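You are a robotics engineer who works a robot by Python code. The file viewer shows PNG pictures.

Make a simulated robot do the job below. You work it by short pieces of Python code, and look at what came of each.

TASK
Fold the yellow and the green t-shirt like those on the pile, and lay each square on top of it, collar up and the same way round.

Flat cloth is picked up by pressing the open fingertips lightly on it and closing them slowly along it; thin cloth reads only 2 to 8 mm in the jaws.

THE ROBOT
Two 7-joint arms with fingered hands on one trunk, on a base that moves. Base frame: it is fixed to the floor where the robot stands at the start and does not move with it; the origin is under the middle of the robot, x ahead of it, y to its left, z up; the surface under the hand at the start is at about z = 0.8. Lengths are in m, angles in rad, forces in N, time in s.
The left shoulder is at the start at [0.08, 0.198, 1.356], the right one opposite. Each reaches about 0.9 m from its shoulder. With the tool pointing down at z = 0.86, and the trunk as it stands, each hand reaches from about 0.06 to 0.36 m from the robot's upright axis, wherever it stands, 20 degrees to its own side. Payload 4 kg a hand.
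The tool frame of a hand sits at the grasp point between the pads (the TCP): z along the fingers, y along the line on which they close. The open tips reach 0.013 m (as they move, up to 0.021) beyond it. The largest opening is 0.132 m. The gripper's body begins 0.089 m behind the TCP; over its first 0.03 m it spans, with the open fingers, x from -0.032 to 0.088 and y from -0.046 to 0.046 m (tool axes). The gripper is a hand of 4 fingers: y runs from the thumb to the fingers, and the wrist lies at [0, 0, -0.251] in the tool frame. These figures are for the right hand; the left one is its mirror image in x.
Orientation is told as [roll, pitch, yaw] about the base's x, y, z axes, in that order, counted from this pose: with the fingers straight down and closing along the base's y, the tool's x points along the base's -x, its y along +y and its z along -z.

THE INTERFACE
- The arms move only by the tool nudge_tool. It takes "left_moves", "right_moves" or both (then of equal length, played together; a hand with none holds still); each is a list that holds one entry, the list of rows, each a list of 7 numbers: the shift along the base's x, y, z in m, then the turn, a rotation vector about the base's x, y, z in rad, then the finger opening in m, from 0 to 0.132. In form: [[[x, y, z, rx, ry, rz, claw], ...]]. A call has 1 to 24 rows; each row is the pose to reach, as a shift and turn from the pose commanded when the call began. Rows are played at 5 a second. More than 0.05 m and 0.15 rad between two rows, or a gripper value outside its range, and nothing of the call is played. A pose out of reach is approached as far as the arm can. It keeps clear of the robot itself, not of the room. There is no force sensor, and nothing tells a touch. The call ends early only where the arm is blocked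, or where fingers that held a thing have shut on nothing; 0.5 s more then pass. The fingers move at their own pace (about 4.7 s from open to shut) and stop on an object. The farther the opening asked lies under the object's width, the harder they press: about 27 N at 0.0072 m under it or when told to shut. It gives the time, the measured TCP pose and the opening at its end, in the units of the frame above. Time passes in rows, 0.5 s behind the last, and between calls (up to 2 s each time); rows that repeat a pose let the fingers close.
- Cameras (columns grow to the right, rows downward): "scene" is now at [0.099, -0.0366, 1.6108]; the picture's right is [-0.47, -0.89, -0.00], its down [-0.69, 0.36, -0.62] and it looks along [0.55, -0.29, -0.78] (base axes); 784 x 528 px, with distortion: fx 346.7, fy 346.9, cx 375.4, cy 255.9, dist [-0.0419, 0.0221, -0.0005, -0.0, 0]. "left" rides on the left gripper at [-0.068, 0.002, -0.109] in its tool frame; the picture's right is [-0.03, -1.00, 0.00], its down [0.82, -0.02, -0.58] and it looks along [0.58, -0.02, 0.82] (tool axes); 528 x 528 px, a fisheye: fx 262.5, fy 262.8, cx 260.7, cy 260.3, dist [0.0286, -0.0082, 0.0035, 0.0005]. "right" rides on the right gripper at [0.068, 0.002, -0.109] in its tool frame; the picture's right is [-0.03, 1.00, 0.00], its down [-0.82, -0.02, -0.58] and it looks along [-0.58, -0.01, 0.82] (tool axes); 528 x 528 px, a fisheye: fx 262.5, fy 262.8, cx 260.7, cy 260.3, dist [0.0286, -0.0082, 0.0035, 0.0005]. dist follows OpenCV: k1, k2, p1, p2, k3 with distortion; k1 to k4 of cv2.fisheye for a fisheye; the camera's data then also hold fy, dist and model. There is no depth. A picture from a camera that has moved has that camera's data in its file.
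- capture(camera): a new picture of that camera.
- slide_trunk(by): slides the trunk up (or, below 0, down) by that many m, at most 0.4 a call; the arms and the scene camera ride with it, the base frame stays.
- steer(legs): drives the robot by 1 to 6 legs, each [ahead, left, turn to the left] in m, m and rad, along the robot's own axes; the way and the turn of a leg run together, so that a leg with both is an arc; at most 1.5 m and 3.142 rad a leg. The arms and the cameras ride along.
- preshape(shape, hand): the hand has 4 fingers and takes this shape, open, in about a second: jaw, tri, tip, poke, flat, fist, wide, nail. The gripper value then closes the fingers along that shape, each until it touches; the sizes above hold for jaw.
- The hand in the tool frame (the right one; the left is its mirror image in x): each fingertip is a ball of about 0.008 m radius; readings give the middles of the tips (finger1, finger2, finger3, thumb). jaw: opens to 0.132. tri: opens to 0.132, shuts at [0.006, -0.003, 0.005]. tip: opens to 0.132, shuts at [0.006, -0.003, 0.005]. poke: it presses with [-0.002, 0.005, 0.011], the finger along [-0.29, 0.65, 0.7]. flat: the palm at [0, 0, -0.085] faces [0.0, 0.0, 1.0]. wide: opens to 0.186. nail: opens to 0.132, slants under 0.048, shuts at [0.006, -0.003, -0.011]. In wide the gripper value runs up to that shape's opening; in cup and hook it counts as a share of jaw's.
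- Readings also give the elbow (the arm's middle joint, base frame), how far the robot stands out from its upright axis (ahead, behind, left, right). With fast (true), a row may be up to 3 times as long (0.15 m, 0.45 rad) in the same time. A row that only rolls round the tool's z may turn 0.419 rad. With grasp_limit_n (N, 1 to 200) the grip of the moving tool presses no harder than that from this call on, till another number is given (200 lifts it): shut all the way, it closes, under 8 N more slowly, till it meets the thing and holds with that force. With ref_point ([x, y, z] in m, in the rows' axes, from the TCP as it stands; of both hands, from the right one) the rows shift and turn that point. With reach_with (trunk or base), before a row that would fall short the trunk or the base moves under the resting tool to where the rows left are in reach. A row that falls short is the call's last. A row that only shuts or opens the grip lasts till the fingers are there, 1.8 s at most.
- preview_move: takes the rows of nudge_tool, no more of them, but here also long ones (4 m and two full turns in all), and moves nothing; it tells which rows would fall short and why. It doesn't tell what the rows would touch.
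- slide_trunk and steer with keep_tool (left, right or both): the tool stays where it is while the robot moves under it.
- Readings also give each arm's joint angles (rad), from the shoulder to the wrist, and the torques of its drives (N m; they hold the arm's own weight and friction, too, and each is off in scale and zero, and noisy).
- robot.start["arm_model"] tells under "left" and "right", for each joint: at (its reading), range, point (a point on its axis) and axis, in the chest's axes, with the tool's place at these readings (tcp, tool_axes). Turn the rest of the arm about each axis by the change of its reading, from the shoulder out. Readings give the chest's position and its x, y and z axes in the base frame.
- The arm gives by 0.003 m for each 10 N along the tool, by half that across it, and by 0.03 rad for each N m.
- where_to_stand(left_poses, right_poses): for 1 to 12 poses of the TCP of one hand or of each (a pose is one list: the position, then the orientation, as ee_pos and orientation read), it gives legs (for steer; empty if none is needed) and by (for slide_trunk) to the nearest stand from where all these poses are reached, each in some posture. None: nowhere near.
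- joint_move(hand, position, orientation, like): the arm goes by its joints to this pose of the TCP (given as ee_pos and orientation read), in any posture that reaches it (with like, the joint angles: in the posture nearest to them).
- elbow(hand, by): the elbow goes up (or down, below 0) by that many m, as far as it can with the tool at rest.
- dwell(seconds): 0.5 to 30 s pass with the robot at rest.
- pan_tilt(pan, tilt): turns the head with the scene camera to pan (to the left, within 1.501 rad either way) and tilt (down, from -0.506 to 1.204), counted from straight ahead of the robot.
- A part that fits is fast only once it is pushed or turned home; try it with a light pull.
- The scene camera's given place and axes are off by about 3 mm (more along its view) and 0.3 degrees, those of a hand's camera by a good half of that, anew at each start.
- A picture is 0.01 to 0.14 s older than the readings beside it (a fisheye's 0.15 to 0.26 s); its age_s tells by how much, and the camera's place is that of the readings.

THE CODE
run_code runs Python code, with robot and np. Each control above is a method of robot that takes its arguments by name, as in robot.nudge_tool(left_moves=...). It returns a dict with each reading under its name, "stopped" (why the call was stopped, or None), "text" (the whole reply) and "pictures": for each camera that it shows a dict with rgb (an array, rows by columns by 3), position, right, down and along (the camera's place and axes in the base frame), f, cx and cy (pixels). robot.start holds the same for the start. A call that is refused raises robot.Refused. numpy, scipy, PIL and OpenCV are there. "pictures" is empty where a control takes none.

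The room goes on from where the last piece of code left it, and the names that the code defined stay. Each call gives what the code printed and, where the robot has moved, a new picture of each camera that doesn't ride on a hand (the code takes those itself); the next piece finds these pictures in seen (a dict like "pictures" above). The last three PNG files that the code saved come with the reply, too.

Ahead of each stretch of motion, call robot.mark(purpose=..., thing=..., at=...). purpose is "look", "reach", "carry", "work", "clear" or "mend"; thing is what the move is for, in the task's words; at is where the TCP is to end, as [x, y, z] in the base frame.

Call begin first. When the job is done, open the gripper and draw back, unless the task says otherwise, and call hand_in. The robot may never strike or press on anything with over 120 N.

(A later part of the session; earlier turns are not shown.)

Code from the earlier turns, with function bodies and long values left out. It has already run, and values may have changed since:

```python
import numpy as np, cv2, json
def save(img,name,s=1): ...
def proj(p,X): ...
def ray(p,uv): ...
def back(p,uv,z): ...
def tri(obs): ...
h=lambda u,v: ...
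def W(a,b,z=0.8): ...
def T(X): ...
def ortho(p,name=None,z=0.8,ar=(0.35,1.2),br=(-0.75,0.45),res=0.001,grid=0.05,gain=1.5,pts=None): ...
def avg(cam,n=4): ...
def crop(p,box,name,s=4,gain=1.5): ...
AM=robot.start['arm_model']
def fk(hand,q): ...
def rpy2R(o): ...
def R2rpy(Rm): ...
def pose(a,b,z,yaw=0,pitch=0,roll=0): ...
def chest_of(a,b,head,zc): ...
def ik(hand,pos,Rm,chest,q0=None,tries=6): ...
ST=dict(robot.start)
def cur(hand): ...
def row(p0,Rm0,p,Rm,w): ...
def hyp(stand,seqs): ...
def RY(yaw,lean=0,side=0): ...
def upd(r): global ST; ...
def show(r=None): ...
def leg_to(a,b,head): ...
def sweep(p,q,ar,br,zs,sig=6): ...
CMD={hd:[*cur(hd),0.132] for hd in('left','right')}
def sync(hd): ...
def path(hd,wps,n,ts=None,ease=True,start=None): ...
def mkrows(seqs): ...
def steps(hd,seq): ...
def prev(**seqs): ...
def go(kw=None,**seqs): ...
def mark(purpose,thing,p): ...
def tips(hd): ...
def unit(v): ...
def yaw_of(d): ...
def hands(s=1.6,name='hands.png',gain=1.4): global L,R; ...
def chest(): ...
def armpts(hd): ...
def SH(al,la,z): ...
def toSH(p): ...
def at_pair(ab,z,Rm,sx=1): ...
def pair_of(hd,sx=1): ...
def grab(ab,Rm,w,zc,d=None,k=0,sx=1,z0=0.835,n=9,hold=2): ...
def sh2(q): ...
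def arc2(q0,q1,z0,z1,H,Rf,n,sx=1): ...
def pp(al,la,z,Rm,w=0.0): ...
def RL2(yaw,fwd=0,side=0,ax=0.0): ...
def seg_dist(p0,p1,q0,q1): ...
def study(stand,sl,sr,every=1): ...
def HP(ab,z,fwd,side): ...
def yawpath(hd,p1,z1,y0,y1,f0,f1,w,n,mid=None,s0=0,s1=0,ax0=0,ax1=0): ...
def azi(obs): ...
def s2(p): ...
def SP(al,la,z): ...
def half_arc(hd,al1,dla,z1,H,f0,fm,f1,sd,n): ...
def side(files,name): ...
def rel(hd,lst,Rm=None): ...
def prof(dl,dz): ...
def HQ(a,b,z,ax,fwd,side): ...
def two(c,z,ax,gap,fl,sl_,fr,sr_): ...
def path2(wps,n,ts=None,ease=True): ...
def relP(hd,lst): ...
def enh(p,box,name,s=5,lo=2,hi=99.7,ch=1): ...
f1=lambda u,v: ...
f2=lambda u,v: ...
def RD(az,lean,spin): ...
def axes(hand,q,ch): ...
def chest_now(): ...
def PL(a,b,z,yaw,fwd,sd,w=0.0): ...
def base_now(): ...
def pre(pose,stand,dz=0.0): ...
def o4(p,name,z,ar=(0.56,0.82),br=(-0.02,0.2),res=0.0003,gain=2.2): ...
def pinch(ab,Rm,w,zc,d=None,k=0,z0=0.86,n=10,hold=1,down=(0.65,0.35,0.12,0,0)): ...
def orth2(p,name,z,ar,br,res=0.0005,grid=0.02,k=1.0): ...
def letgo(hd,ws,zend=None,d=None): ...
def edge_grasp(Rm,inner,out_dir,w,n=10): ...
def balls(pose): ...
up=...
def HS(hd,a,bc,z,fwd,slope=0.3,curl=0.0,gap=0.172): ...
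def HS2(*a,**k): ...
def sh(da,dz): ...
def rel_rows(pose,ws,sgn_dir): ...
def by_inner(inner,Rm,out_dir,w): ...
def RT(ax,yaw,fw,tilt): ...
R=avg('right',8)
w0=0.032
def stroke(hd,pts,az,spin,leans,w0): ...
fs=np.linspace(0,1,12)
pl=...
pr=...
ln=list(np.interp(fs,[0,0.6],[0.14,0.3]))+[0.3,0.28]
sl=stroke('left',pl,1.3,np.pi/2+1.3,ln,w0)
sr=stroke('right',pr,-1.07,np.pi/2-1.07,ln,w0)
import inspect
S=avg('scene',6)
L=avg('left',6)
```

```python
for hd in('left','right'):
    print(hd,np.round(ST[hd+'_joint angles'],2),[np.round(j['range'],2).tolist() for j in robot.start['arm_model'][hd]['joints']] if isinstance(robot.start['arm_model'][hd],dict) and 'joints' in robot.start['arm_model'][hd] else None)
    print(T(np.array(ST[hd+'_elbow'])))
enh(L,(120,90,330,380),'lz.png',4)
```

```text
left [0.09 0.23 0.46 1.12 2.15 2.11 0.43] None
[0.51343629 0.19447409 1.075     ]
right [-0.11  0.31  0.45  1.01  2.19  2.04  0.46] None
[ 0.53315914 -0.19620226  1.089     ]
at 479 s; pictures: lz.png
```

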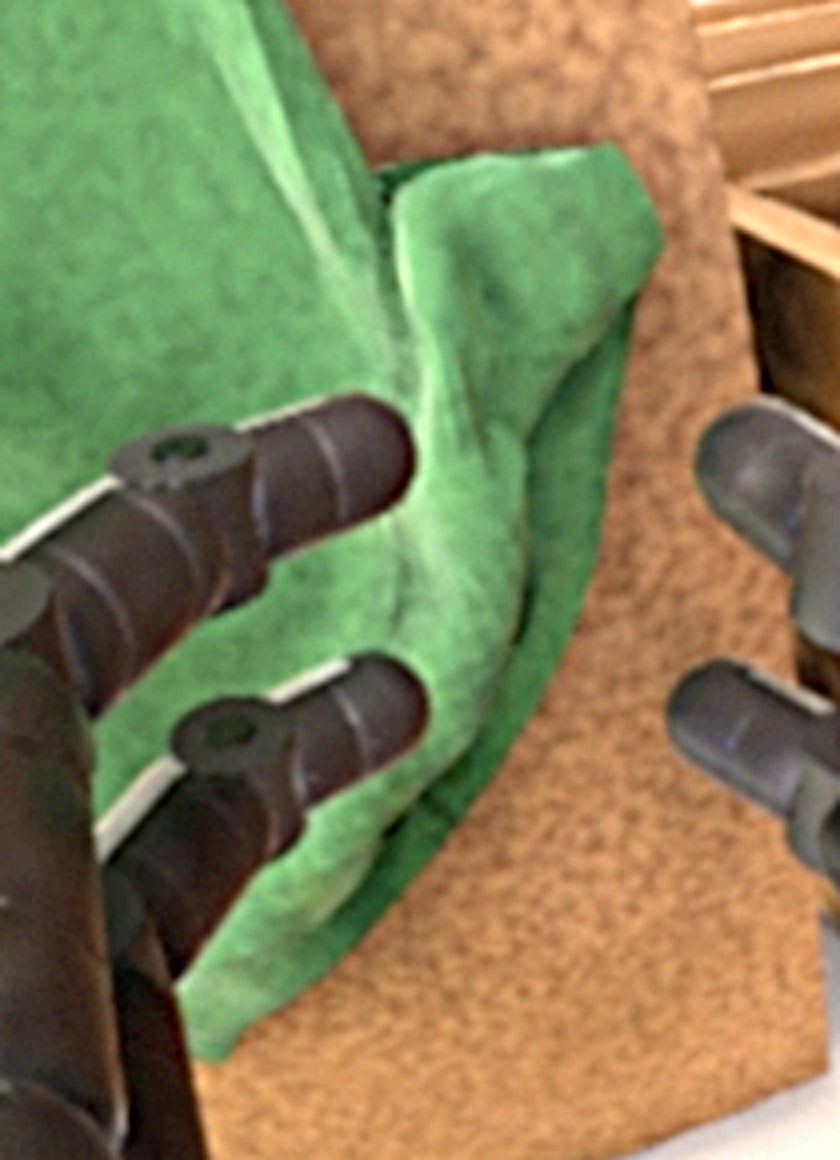

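```python
print(np.round(AM['left']['range'],2).tolist())
PI=np.pi
sl=[PL(0.56,-0.05,0.86,PI,0,0),PL(0.56,-0.035,0.814,PI,0,0),PL(0.56,-0.11,0.82,PI,0,0),PL(0.555,-0.085,0.855,PI,0,-0.1),PL(0.555,-0.055,0.83,PI,0,-0.2),PL(0.555,0.0,0.83,PI,0,-0.1)]
sr=[PL(0.855,-0.12,0.86,0,0,0),PL(0.855,-0.095,0.814,0,0,0),PL(0.855,-0.19,0.82,0,0,0),PL(0.85,-0.09,0.905,0,0.3,0),PL(0.85,0.01,0.83,0,0.1,0),PL(0.85,0.08,0.83,0,0.1,0.1)]
for st in[(0.28,-0.2,0.5,1.344),(0.29,-0.17,0.45,1.344),(0.29,-0.17,0.45,1.30)]:
    print(st); study(st,sl,sr)
print(ST['text'][-900:])
```

```text
[[-1.87, 1.87], [-1.15, 2.16], [-0.45, 1.66], [0.03, 2.57], [-2.86, 2.86], [-2.86, 2.86], [-3.0, 3.0]]
(0.28, -0.2, 0.5, 1.344)
0 l e=0.000 wrist=[ 0.56 -0.05  1.11] q=[-0.7 -0.4  0.6  1.7  2.1  2.5  0.8] | r e=0.000 wrist=[ 0.85 -0.12  1.11] q=[0.  0.2 0.4 1.2 2.3 2.3 1.2] gap 0.199
1 l e=0.000 wrist=[ 0.56 -0.03  1.07] q=[-0.7 -0.3  0.5  1.7  2.3  2.3  0.9] | r e=0.000 wrist=[ 0.85 -0.09  1.07] q=[-0.   0.3  0.3  1.1  2.4  2.1  1.4] gap 0.200
2 l e=0.000 wrist=[ 0.56 -0.11  1.07] q=[-0.9 -0.3  0.5  1.6  2.3  2.3  1.1] | r e=0.000 wrist=[ 0.85 -0.19  1.07] q=[0.2 0.1 0.4 1.2 2.4 2.2 1.1] gap 0.173
3 l e=0.000 wrist=[ 0.56 -0.06  1.11] q=[-0.7 -0.4  0.6  1.7  2.3  2.5  0.9] | r e=0.000 wrist=[ 0.78 -0.09  1.15] q=[-0.1  0.   0.5  1.5  2.2  2.2  1.4] gap 0.154
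4 l e=0.000 wrist=[ 0.56 -0.    1.08] q=[-0.6 -0.4  0.5  1.7  2.5  2.3  0.8] | r e=0.000 wrist=[0.82 0.01 1.08] q=[-0.2  0.5  0.2  1.   2.4  1.9  1.7] gap 0.169
5 l e=0.000 wrist=[0.56 0.03 1.08] q=[-0.5 -0.4  0.5  1.7  2.4  2.4  0.7] | r e=0.000 wrist=[0.82 0.05 1.08] q=[-0.3  0.6  0.1  0.8  2.6  1.7  1.8] gap 0.173
(0.29, -0.17, 0.45, 1.344)
0 l e=0.000 wrist=[ 0.56 -0.05  1.11] q=[-0.8 -0.4  0.6  1.8  2.1  2.5  0.9] | r e=0.000 wrist=[ 0.85 -0.12  1.11] q=[0.  0.1 0.5 1.2 2.3 2.4 1.1] gap 0.189
1 l e=0.000 wrist=[ 0.56 -0.03  1.07] q=[-0.7 -0.4  0.5  1.7  2.3  2.3  1. ] | r e=0.000 wrist=[ 0.85 -0.09  1.07] q=[-0.   0.2  0.3  1.2  2.4  2.1  1.3] gap 0.192
2 l e=0.000 wrist=[ 0.56 -0.11  1.07] q=[-0.9 -0.3  0.4  1.7  2.3  2.3  1.2] | r e=0.000 wrist=[ 0.85 -0.19  1.07] q=[0.2 0.1 0.4 1.3 2.4 2.2 1.1] gap 0.162
3 l e=0.000 wrist=[ 0.56 -0.06  1.11] q=[-0.8 -0.4  0.5  1.8  2.3  2.5  1. ] | r e=0.000 wrist=[ 0.78 -0.09  1.15] q=[-0.1 -0.   0.5  1.5  2.2  2.2  1.3] gap 0.147
4 l e=0.000 wrist=[ 0.56 -0.    1.08] q=[-0.6 -0.4  0.5  1.8  2.5  2.3  1. ] | r e=0.000 wrist=[0.82 0.01 1.08] q=[-0.3  0.4  0.3  1.1  2.4  2.   1.6] gap 0.162
5 l e=0.000 wrist=[0.56 0.03 1.08] q=[-0.5 -0.4  0.5  1.8  2.4  2.4  0.8] | r e=0.000 wrist=[0.82 0.05 1.08] q=[-0.3  0.5  0.2  0.9  2.6  1.8  1.8] gap 0.167
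(0.29, -0.17, 0.45, 1.3)
0 l e=0.000 wrist=[ 0.56 -0.05  1.11] q=[-0.8 -0.5  0.9  1.7  2.   2.7  0.7] | r e=0.000 wrist=[ 0.85 -0.12  1.11] q=[0.  0.1 0.6 1.2 2.1 2.6 1. ] gap 0.189
1 l e=0.000 wrist=[ 0.56 -0.03  1.07] q=[-0.7 -0.5  0.7  1.7  2.2  2.5  0.9] | r e=0.000 wrist=[ 0.85 -0.09  1.07] q=[-0.   0.2  0.4  1.2  2.3  2.3  1.2] gap 0.192
2 l e=0.000 wrist=[ 0.56 -0.11  1.07] q=[-0.9 -0.4  0.7  1.6  2.1  2.5  1. ] | r e=0.000 wrist=[ 0.85 -0.19  1.07] q=[0.2 0.  0.6 1.3 2.2 2.4 0.9] gap 0.162
3 l e=0.000 wrist=[ 0.56 -0.06  1.11] q=[-0.8 -0.5  0.8  1.7  2.1  2.6  0.9] | r e=0.000 wrist=[ 0.78 -0.09  1.15] q=[-0.1 -0.   0.7  1.5  2.1  2.4  1.2] gap 0.145
4 l e=0.000 wrist=[ 0.56 -0.    1.08] q=[-0.6 -0.5  0.7  1.8  2.4  2.5  0.8] | r e=0.000 wrist=[0.82 0.01 1.08] q=[-0.3  0.3  0.4  1.1  2.3  2.2  1.5] gap 0.158
5 l e=0.000 wrist=[0.55 0.03 1.08] q=[-0.5 -0.6  0.8  1.7  2.2  2.5  0.7] | r e=0.000 wrist=[0.82 0.05 1.08] q=[-0.3  0.5  0.3  1.   2.5  2.   1.7] gap 0.165
.6, 5.42, -0.31, -0.23, 0.0]
left_elbow: [0.549, -0.006, 1.075]
right_ee_pos: [0.732, -0.5273, 0.8725]
right_orientation: [-0.285, 0.002, 0.127]
right_width: 0.0322
right_shape: jaw
right_fingertips: [[0.0184, 0.0232, 0.0046], [-0.0179, 0.0237, 0.0042], [-0.0178, -0.0234, 0.0051], [0.0187, -0.024, 0.0046]]
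right_joint angles: [-0.11, 0.314, 0.45, 1.011, 2.194, 2.042, 0.457]
right_joint torques: [0.44, 22.11, 9.22, 4.53, -0.32, 0.01, 0.04]
right_elbow: [0.425, -0.377, 1.089]
left joints allow a turn about the tool's z of: [3.665, -2.618]
right joints allow a turn about the tool's z of: [2.618, -3.665]
trunk travel left (down, up): [-0.754, 0.086]
robot x, y, heading: [0.2346, -0.1115, -0.371]
stands out: [0.66, 0.28, 0.37, 0.28]
chest position: [0.2388, -0.1138, 1.3443]
chest axes: [[0.9311, -0.3649, -0.0031], [0.3649, 0.9311, -0.0003], [0.003, -0.0008, 1.0]]
head pan, tilt: [-0.099, 1.0]
at 479 s; pictures: none, as the robot has not moved
```

```python
stand=(0.28,-0.19,0.48)
hl=PL(0.56,-0.05,0.875,PI,0,0,0.04); hr=PL(0.85,-0.12,0.868,0,0.05,0,0.05)
pl_,pr_=pre(hl,stand),pre(hr,stand)
sl=path('left',[pl_],12); sr=path('right',[pr_],12)
print(T(pl_[0]),T(pr_[0]))
ok=prev(left=sl,right=sr)
if ok:
    mark('reach','green t-shirt',hl[0])
    if go(left=sl,right=sr):
        r=upd(robot.steer(legs=[leg_to(*stand)])); print(r['stopped']); sync('left'); sync('right')
        print(base_now()); show()
        hands()
```

```text
[ 0.57211758 -0.02283516  0.875     ] [ 0.79741313 -0.21839056  0.868     ]
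{'left': (np.float64(0.044), 0.037), 'right': (np.float64(0.008), 0.107)} every row is in reach
None
[ 0.28093401 -0.19213623  0.475     ]
t=484.1 stop=None base a,b,head=[ 0.281 -0.192  0.475] chest z=1.344
 left tcp=[ 0.5575 -0.0496  0.8763] rpy=[2.000e-03 2.000e-03 3.138e+00] w=0.0386 elbow=[0.271 0.019 1.037]
   q=[-0.719, -0.407, 0.66, 1.738, 2.046, 2.637, 0.714] tau=[0.32, 7.36, 11.61, 5.12, 0.02, 0.02, 0.01]
 right tcp=[ 0.8471 -0.1203  0.8698] rpy=[-0.005 -0.049  0.003] w=0.0488 elbow=[ 0.568 -0.262  1.059]
   q=[-0.012, 0.108, 0.492, 1.292, 2.241, 2.349, 1.175] tau=[0.86, 16.74, 8.4, 5.23, 0.17, -0.06, -0.05]
at 484 s; pictures: scene, hands.png
```

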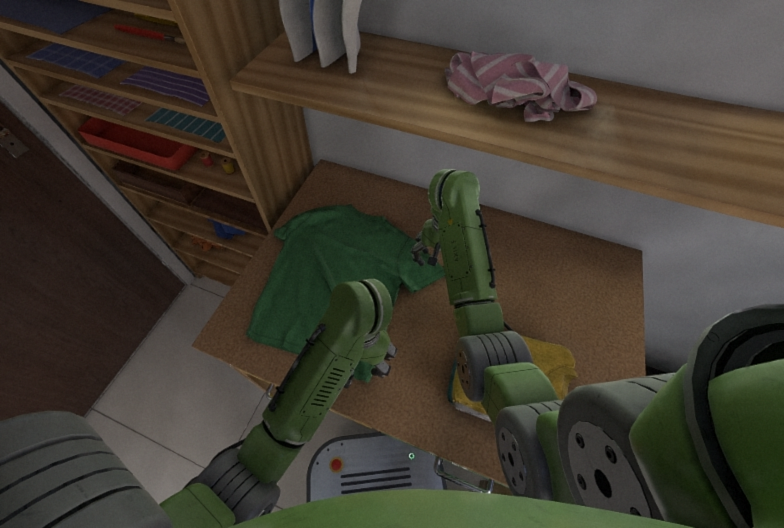

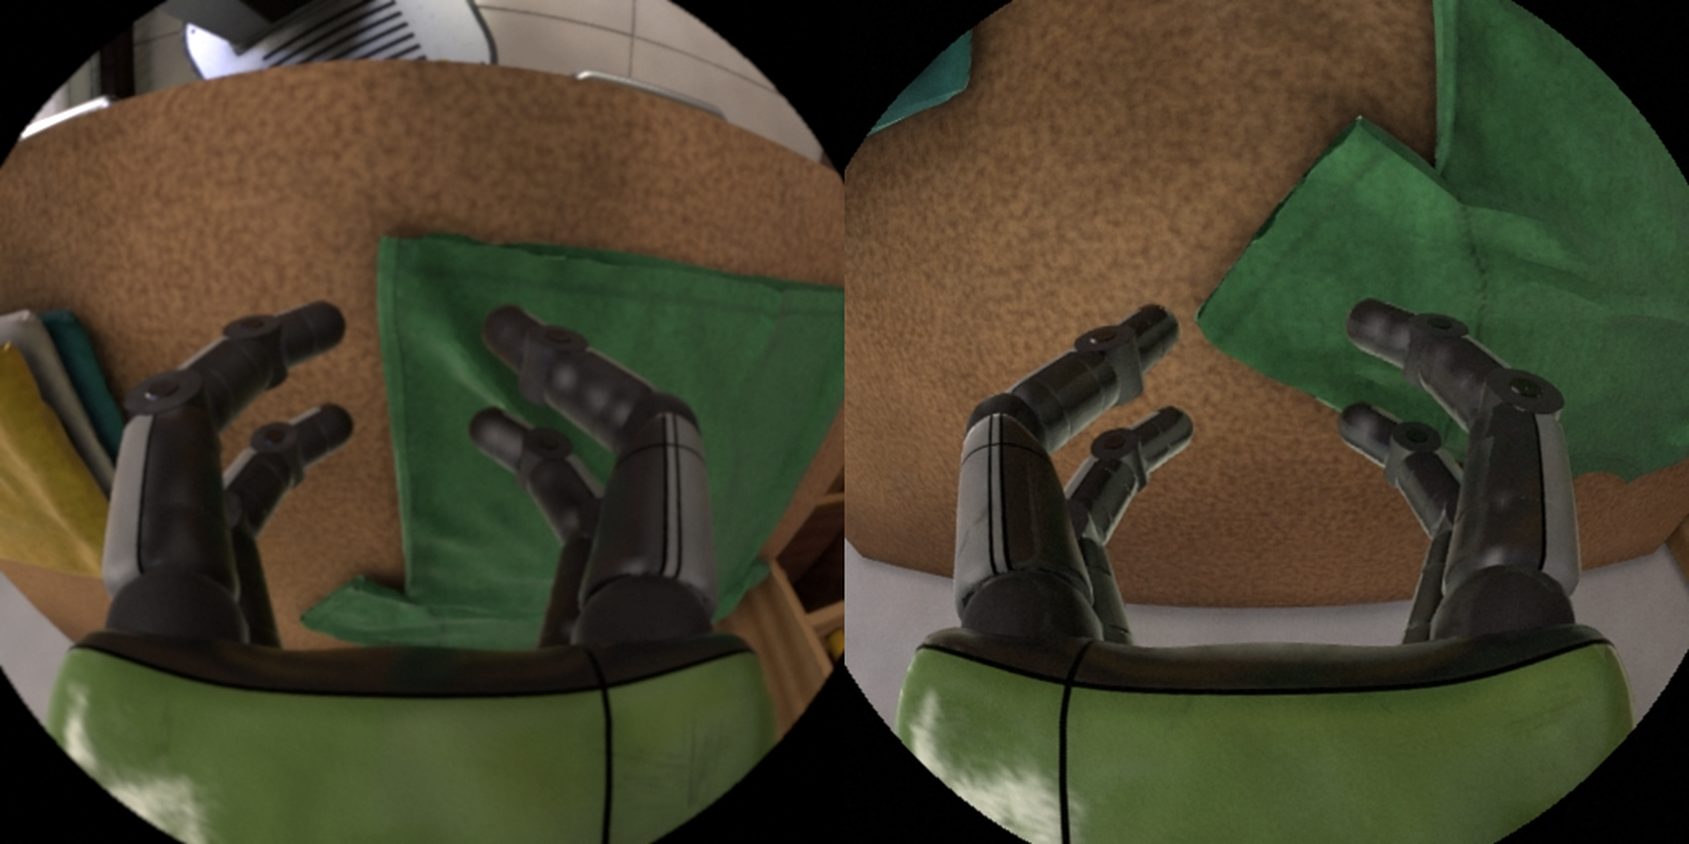

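```python
S=avg('scene',6)
orth2(S,'so.png',0.806,(0.46,1.06),(-0.22,0.40),res=0.0006,grid=0.05)
orth2(L,'lo.png',0.806,(0.48,0.72),(-0.14,0.10),res=0.0004,grid=0.02)
orth2(R,'ro.png',0.806,(0.72,0.96),(-0.2,0.04),res=0.0004,grid=0.02)
print(balls(CMD['left']),balls(CMD['right']))
```

```text
[[ 0.575 -0.078  0.871]
 [ 0.539 -0.077  0.871]
 [ 0.576 -0.022  0.871]
 [ 0.54  -0.021  0.871]] [[ 0.829 -0.087  0.864]
 [ 0.865 -0.087  0.866]
 [ 0.829 -0.153  0.864]
 [ 0.865 -0.153  0.866]]
at 484 s; pictures: so.png, lo.png, ro.png
```

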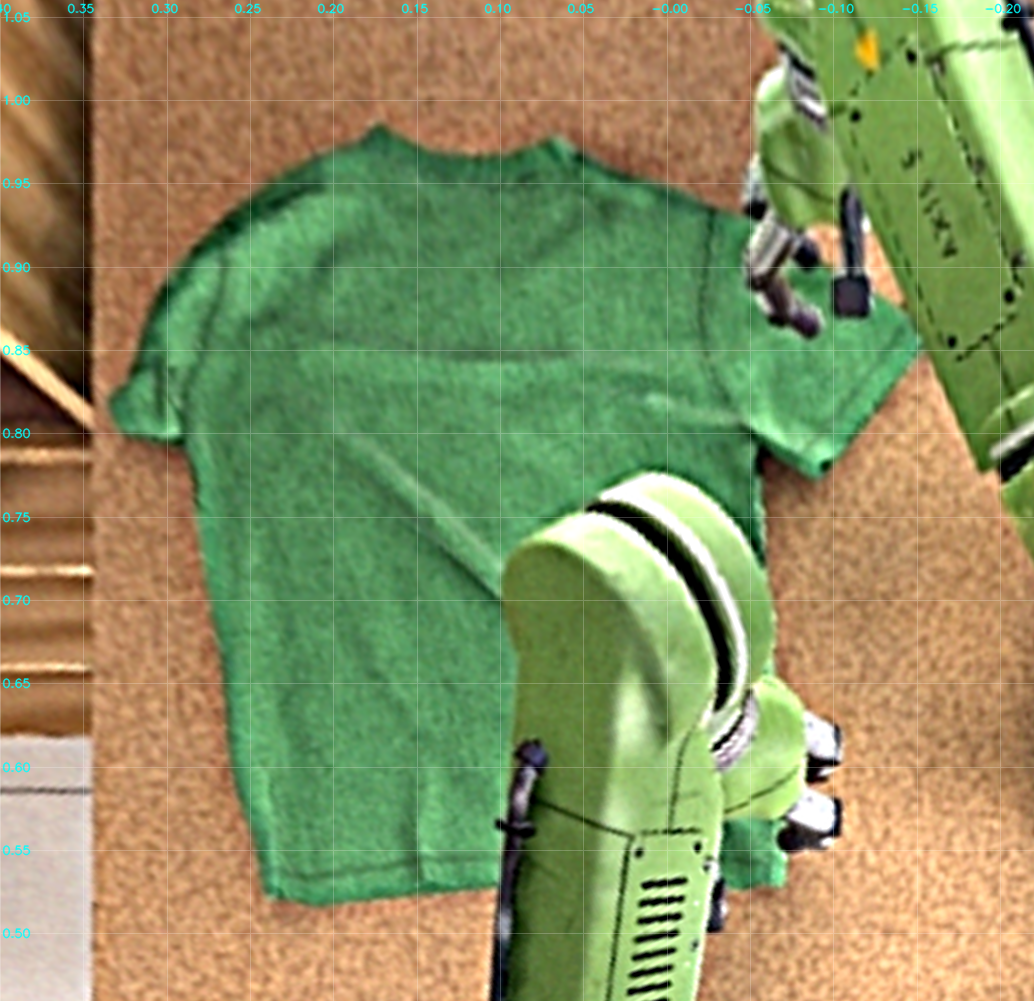

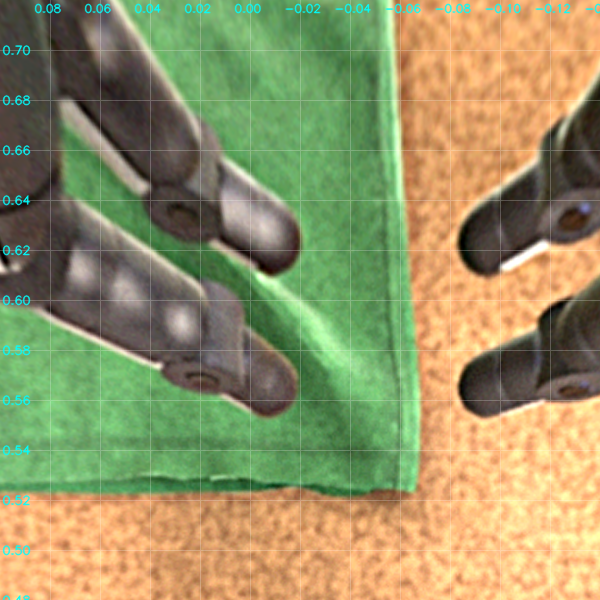

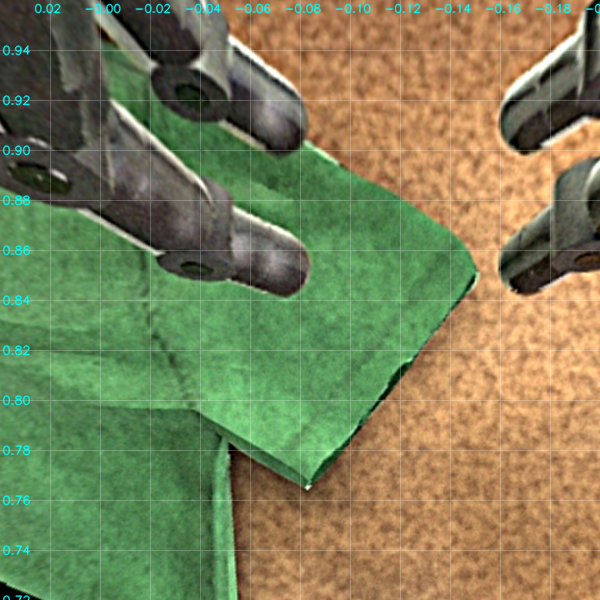

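```python
hl,gl=pinch((0.559,-0.052),RL2(PI+0.03,0,0),0.04,0.8088,d=(0,1),k=1,z0=0.871,down=(0.8,0.5,0.25,0.08,0,0))
hr,gr=pinch((0.850,-0.119),RL2(0.0,0,0),0.052,0.8090,d=(0,1),k=1,z0=0.865,down=(0.8,0.5,0.25,0.08,0,0))
print(balls(gl[5]),balls(gr[5]))
if prev(left=gl,right=gr):
    mark('reach','green t-shirt',gr[-1][0])
    go(left=gl,right=gr); show(); hands()
```

```text
[[ 0.578 -0.079  0.809]
 [ 0.542 -0.081  0.809]
 [ 0.576 -0.023  0.809]
 [ 0.54  -0.025  0.809]] [[ 0.832 -0.085  0.809]
 [ 0.868 -0.085  0.809]
 [ 0.832 -0.153  0.809]
 [ 0.868 -0.153  0.809]]
{'left': (np.float64(0.019), 0.034), 'right': (np.float64(0.017), 0.049)} every row is in reach
t=488.4 stop=None base a,b,head=[ 0.281 -0.192  0.475] chest z=1.344
 left tcp=[ 0.5591 -0.035   0.814 ] rpy=[2.000e-03 0.000e+00 3.174e+00] w=0.0126 elbow=[0.259 0.022 1.021]
   q=[-0.665, -0.316, 0.403, 1.751, 2.286, 2.321, 0.935] tau=[0.95, 5.9, 10.02, 5.0, -0.02, -0.09, 0.02]
 right tcp=[ 0.8504 -0.0953  0.8136] rpy=[0.    0.002 0.003] w=0.0105 elbow=[ 0.583 -0.249  1.059]
   q=[-0.045, 0.255, 0.309, 1.147, 2.416, 2.115, 1.363] tau=[-0.17, 19.06, 8.05, 4.52, 0.43, 0.28, 0.0]
at 491 s; pictures: scene, hands.png
```

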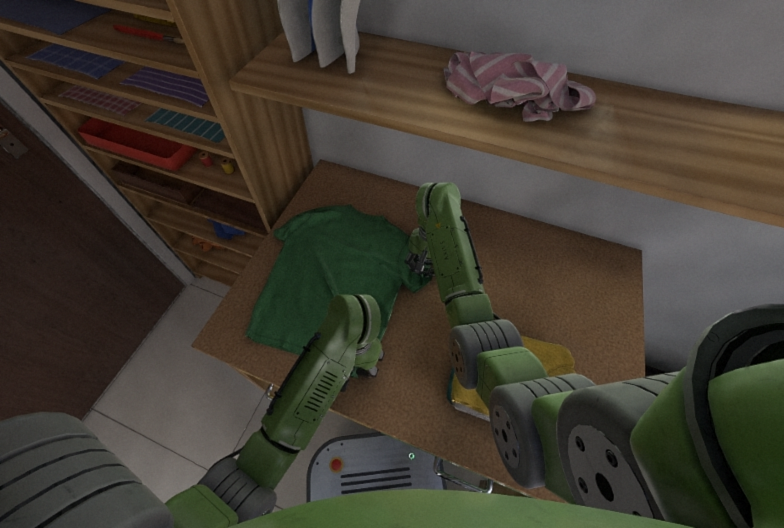

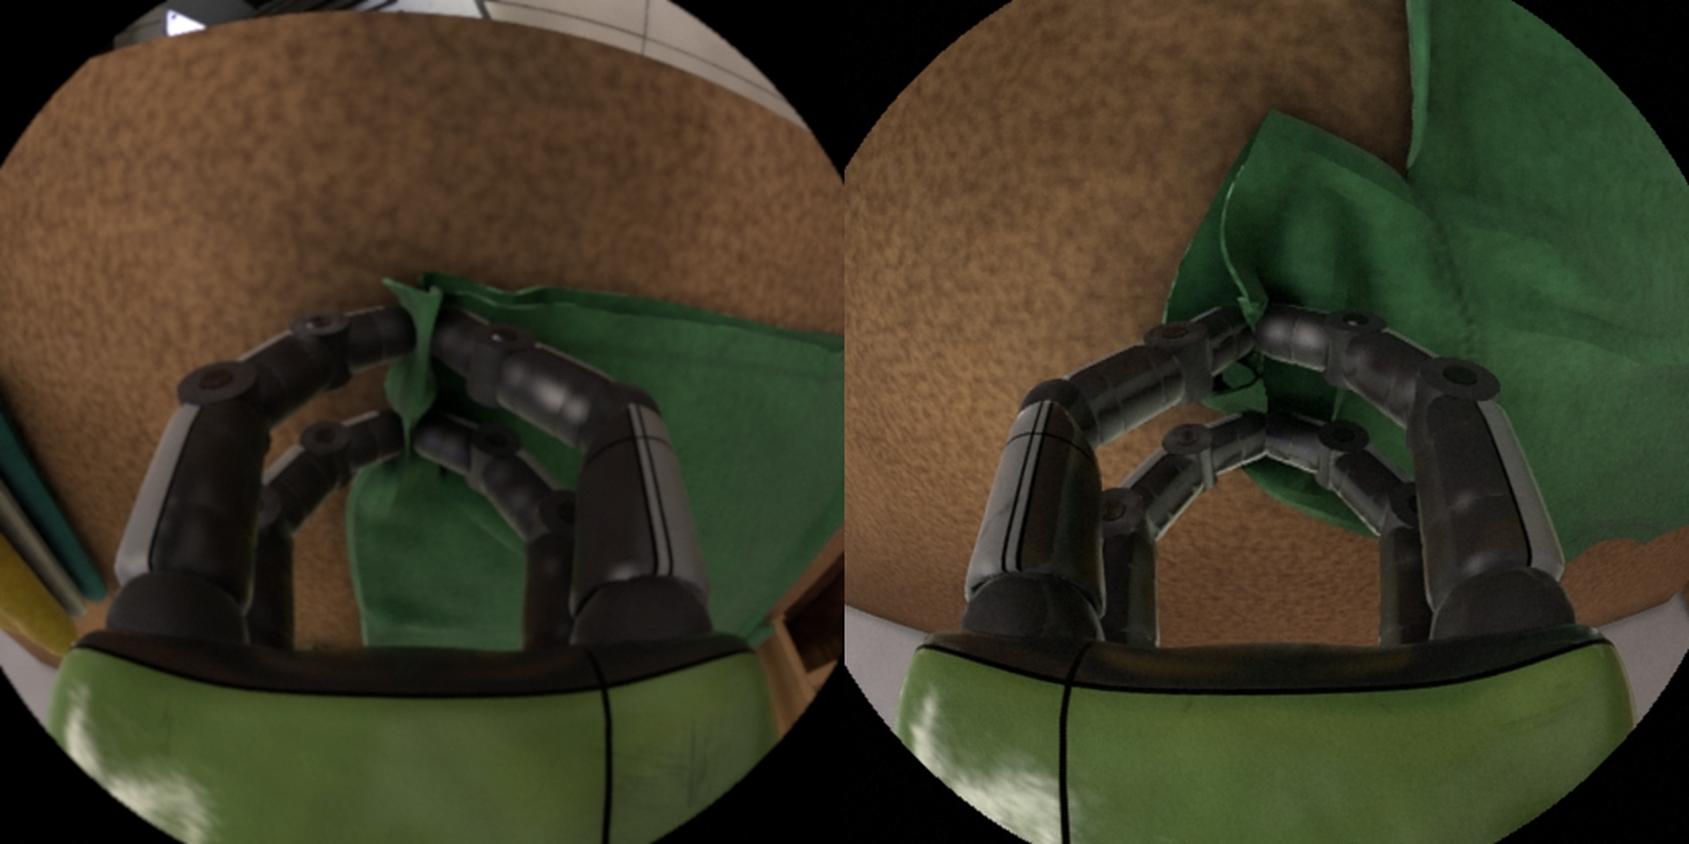

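```python
pl0=T(CMD['left'][0]); pr0=T(CMD['right'][0])
sl=path('left',[PL(0.559,pl0[1]-0.015,0.821,PI+0.03,0,0),PL(0.557,pl0[1]-0.085,0.823,PI,0,0)],11)
sr=path('right',[PL(0.851,pr0[1]-0.015,0.821,0,0,0),PL(0.855,pr0[1]-0.105,0.823,0,0,0)],11)
if prev(left=sl,right=sr):
    mark('work','green t-shirt',sr[-1][0])
    go(left=sl,right=sr); show(); hands()
    S=avg('scene',4); orth2(S,'so.png',0.806,(0.46,1.06),(-0.26,0.36),res=0.0006,grid=0.05)
```

```text
{'left': (np.float64(0.01), 0.004), 'right': (np.float64(0.012), 0.0)} every row is in reach
t=496.0 stop=None base a,b,head=[ 0.281 -0.192  0.475] chest z=1.344
 left tcp=[ 0.5574 -0.1197  0.8228] rpy=[ 0.000e+00 -2.000e-03  3.139e+00] w=0.0126 elbow=[0.283 0.011 1.021]
   q=[-0.923, -0.23, 0.396, 1.698, 2.25, 2.372, 1.126] tau=[0.75, 7.9, 10.92, 5.57, 0.21, -0.17, -0.03]
 right tcp=[ 0.8544 -0.2004  0.8219] rpy=[0.002 0.003 0.003] w=0.0104 elbow=[ 0.561 -0.293  1.047]
   q=[0.173, 0.08, 0.417, 1.283, 2.351, 2.227, 1.077] tau=[0.82, 16.77, 8.56, 5.3, -0.07, 0.12, 0.07]
at 501 s; pictures: scene, hands.png, so.png
```

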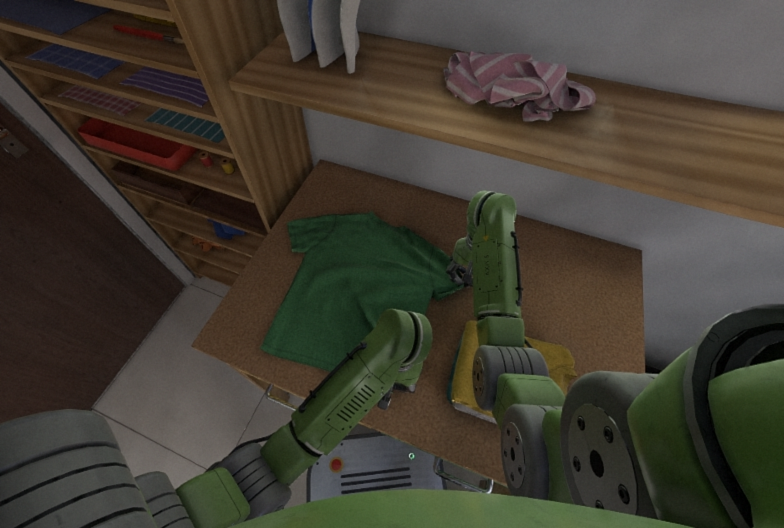

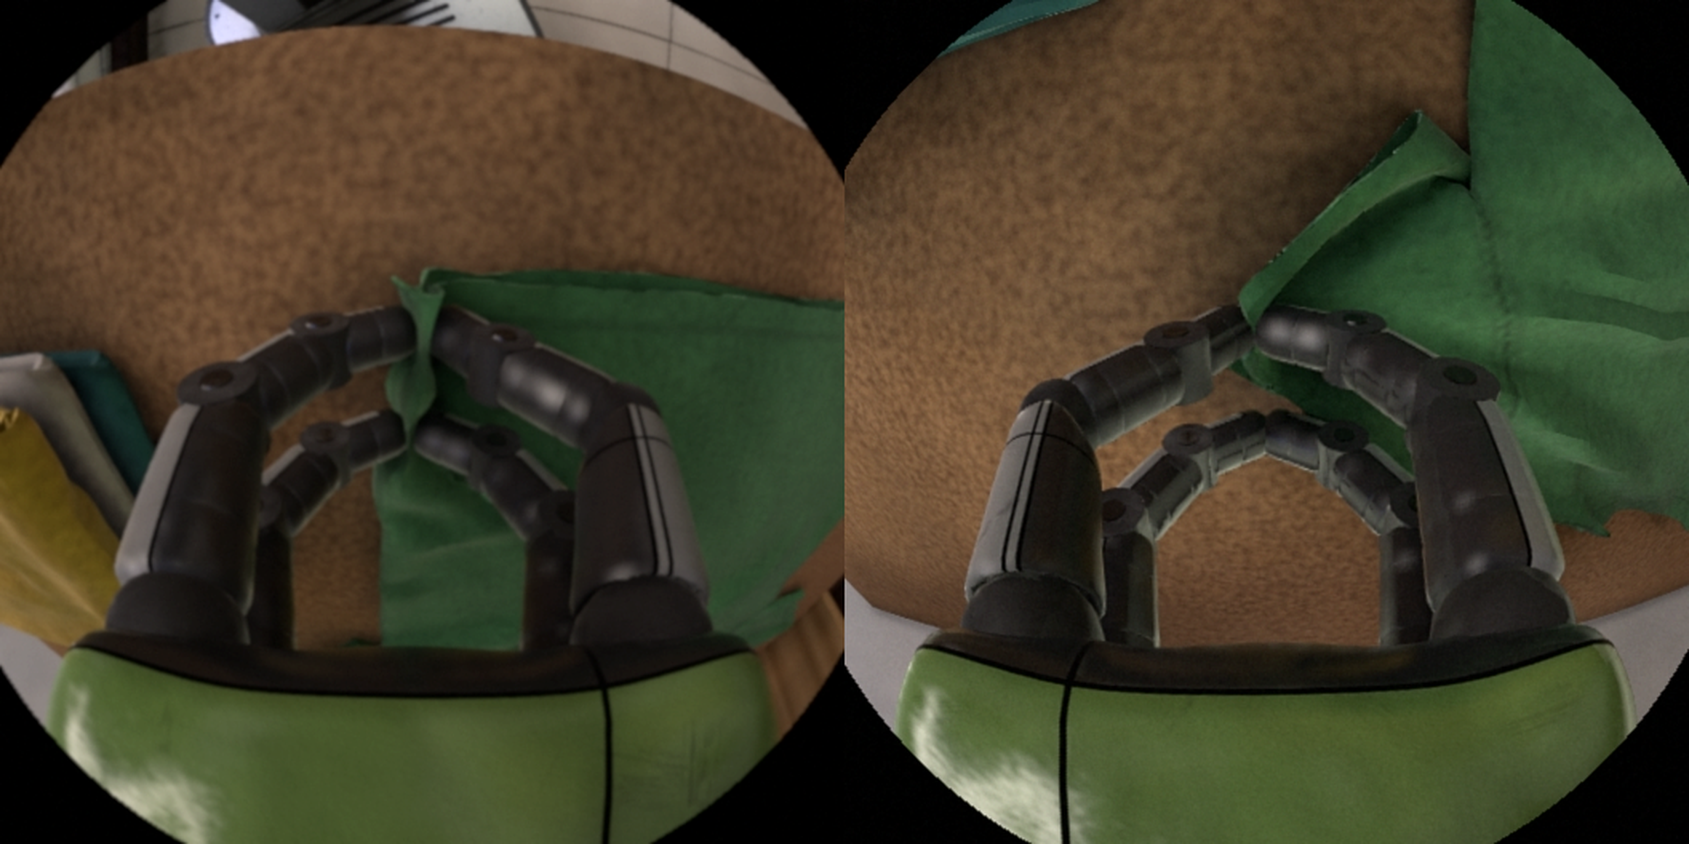

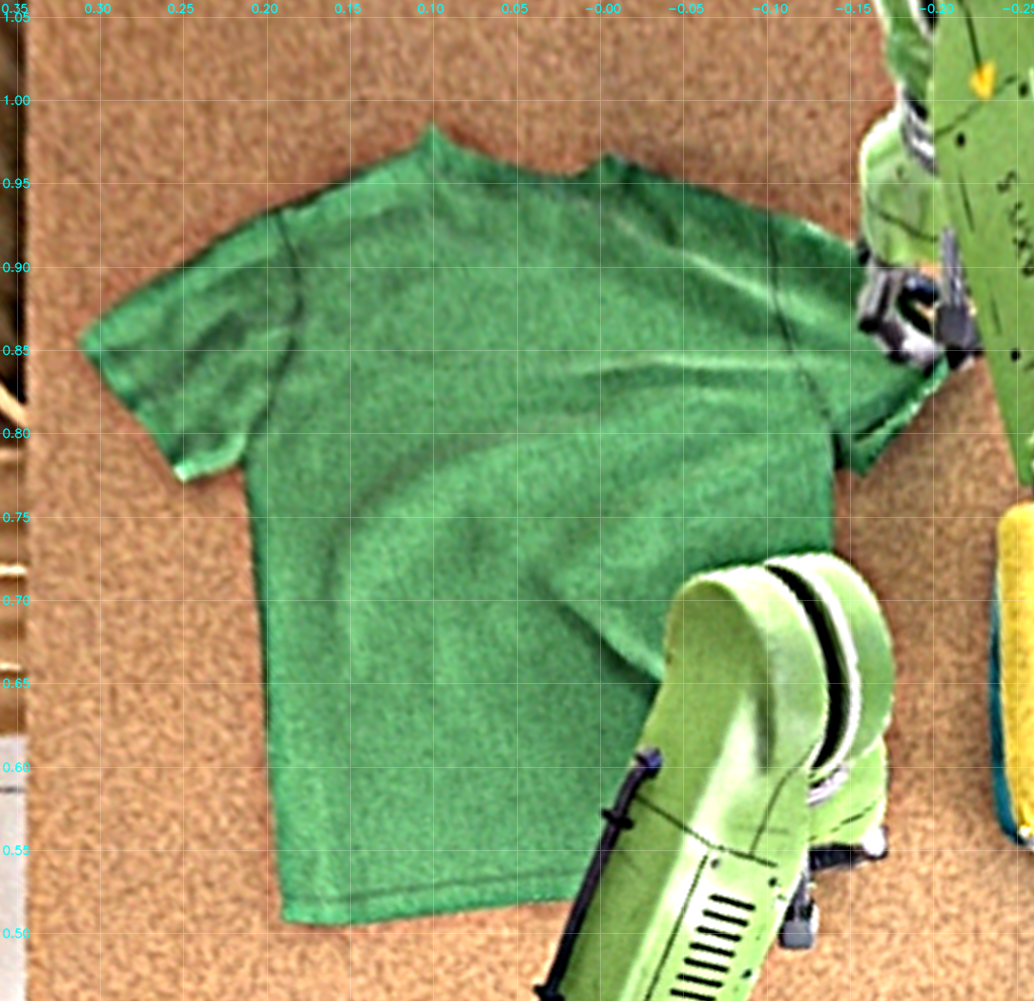

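```python
def arc(p0,p1,H,n,yaw0,yaw1,fw,sd,fw1=0.0):
    out=[]
    for i in range(1,n+1):
        s=i/n; s=0.6*s+0.4*(0.5-0.5*np.cos(PI*s)); f=PI*s; c=0.5-0.5*np.cos(f)
        p=np.array(p0)+(np.array(p1)-p0)*c+[0,0,H*np.sin(f)]
        out.append(PL(p[0],p[1],p[2],yaw0+(yaw1-yaw0)*c,fw*np.sin(f)+fw1*c,sd*c))
    return out
pl0=T(CMD['left'][0]); pr0=T(CMD['right'][0])
sl=arc(pl0,(0.552,-0.028,0.830),0.032,18,PI,PI+0.08,0,-0.35)
sr=arc(pr0,(0.836,0.080,0.833),0.108,18,0,0.1,0.27,-0.12,0.12)
study((*base_now(),1.344),sl,sr,every=3)
if prev(left=sl,right=sr):
    mark('work','green t-shirt',sr[-1][0])
    go(left=sl,right=sr); show(); hands()
    S=avg('scene',4); orth2(S,'so.png',0.808,(0.46,1.06),(-0.26,0.36),res=0.0006,grid=0.05)
```

```text
0 l e=0.000 wrist=[ 0.56 -0.12  1.08] q=[-0.9 -0.2  0.4  1.7  2.2  2.4  1.1] | r e=0.000 wrist=[ 0.85 -0.2   1.09] q=[0.2 0.1 0.4 1.3 2.3 2.2 1.1] gap 0.167
3 l e=0.000 wrist=[ 0.56 -0.1   1.09] q=[-0.9 -0.3  0.5  1.7  2.2  2.4  1. ] | r e=0.000 wrist=[ 0.81 -0.17  1.13] q=[ 0.1 -0.   0.5  1.5  2.2  2.3  1.1] gap 0.164
6 l e=0.000 wrist=[ 0.56 -0.07  1.1 ] q=[-0.8 -0.3  0.5  1.8  2.3  2.5  0.9] | r e=0.000 wrist=[ 0.78 -0.11  1.17] q=[-0.1 -0.   0.6  1.5  2.1  2.3  1.2] gap 0.158
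9 l e=0.000 wrist=[ 0.55 -0.01  1.1 ] q=[-0.6 -0.4  0.5  1.8  2.4  2.5  0.8] | r e=0.000 wrist=[ 0.76 -0.01  1.17] q=[-0.3  0.2  0.5  1.3  2.   2.3  1.4] gap 0.148
12 l e=0.000 wrist=[0.55 0.04 1.09] q=[-0.4 -0.4  0.5  1.8  2.5  2.5  0.7] | r e=0.000 wrist=[0.77 0.07 1.14] q=[-0.4  0.4  0.3  1.1  2.1  2.2  1.6] gap 0.148
15 l e=0.000 wrist=[0.55 0.06 1.07] q=[-0.4 -0.3  0.4  1.8  2.6  2.4  0.7] | r e=0.000 wrist=[0.79 0.11 1.1 ] q=[-0.4  0.7  0.1  0.8  2.3  2.   1.7] gap 0.161
{'left': (np.float64(0.01), 0.038), 'right': (np.float64(0.03), 0.046)} every row is in reach
t=508.3 stop=None base a,b,head=[ 0.281 -0.192  0.475] chest z=1.344
 left tcp=[ 0.5522 -0.0287  0.8304] rpy=[ 0.345 -0.028  3.213] w=0.0121 elbow=[0.249 0.02  1.02 ]
   q=[-0.36, -0.344, 0.396, 1.791, 2.608, 2.375, 0.74] tau=[0.43, 5.49, 10.42, 5.97, 0.44, 0.21, 0.02]
 right tcp=[0.8361 0.0799 0.8327] rpy=[-0.131 -0.106  0.109] w=0.0074 elbow=[ 0.612 -0.125  1.137]
   q=[-0.403, 0.785, 0.031, 0.691, 2.391, 1.843, 1.775] tau=[1.53, 25.77, 8.92, 4.27, -0.04, 0.08, 0.06]
at 513 s; pictures: scene, hands.png, so.png
```

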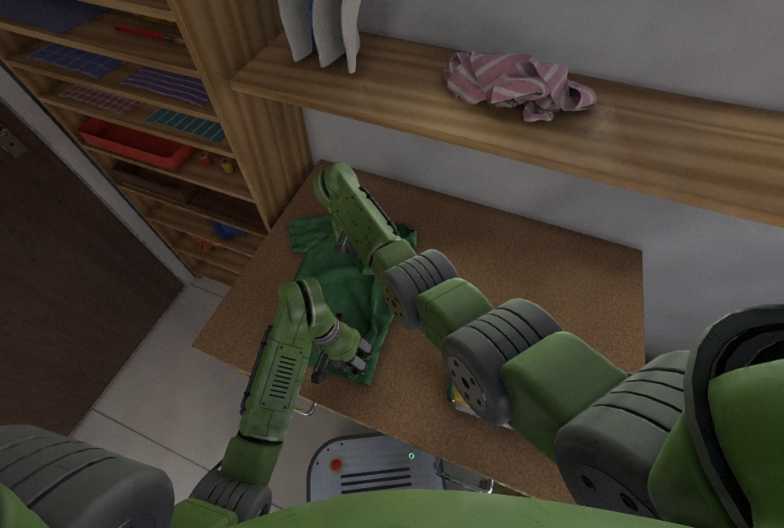

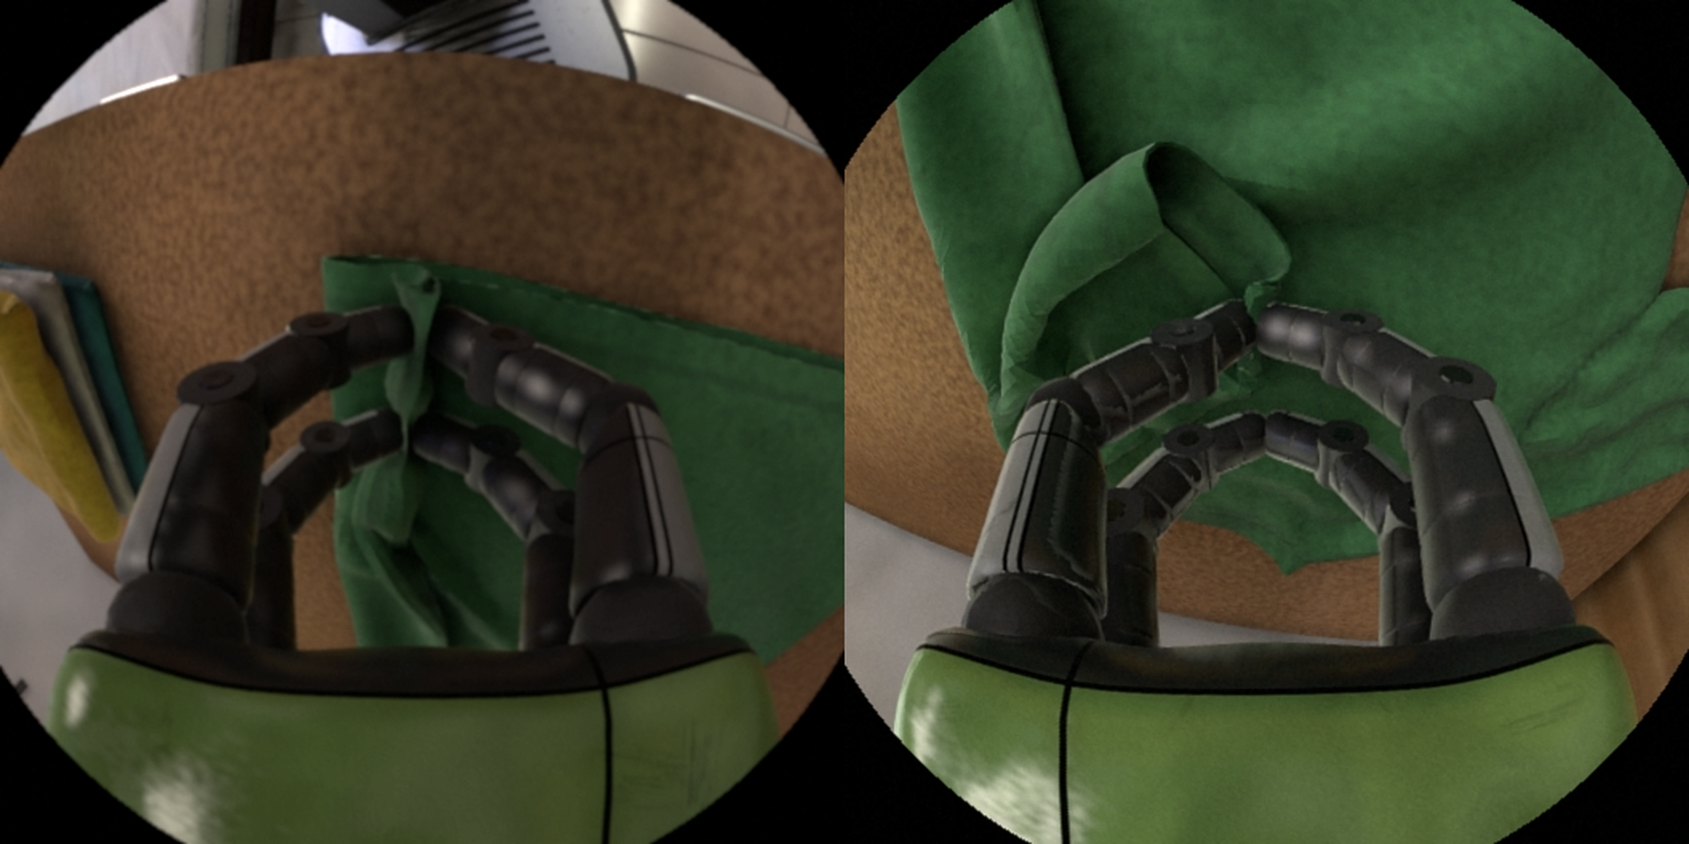

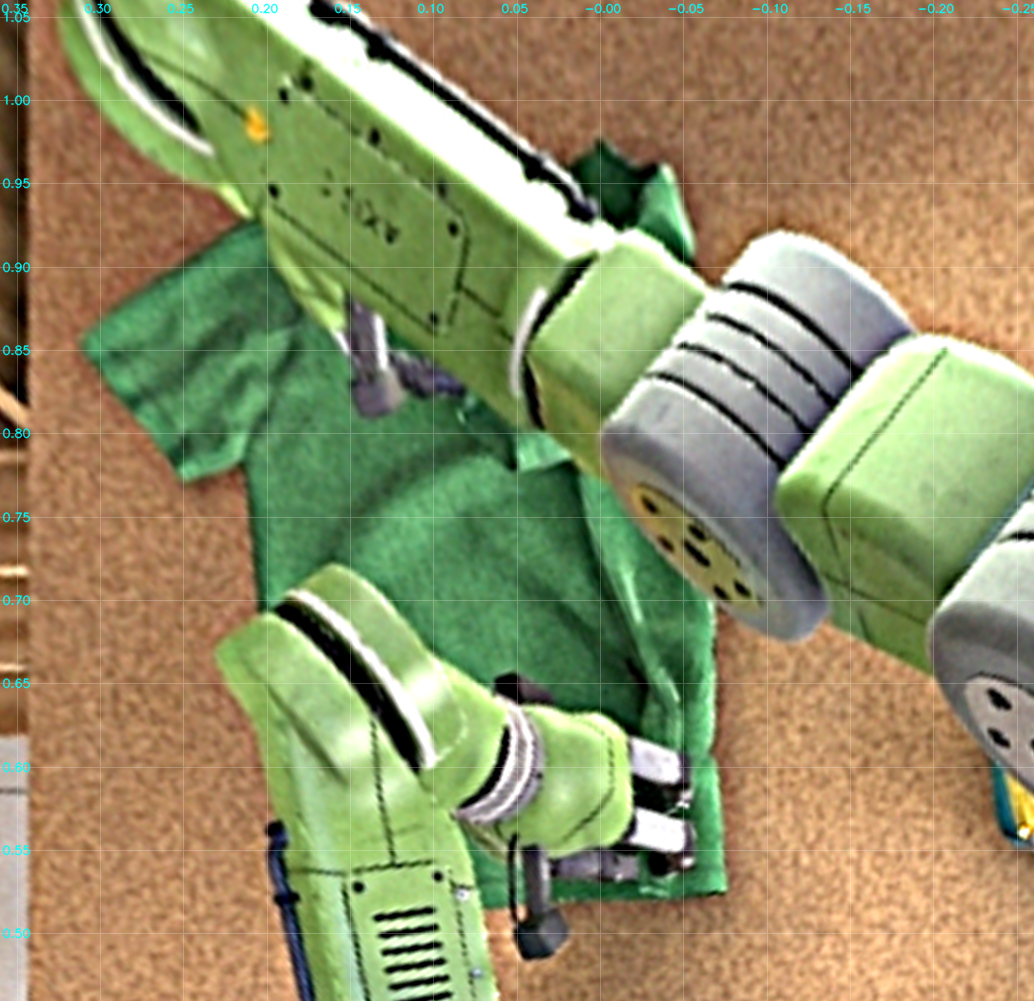

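```python
orth2(L,'lo.png',0.812,(0.48,0.76),(-0.14,0.14),res=0.0004,grid=0.02)
orth2(R,'ro.png',0.812,(0.68,1.0),(-0.12,0.2),res=0.0004,grid=0.02)
enh(R,(60,60,340,330),'rz.png',4)
```

```text
at 513 s; pictures: lo.png, ro.png, rz.png
```

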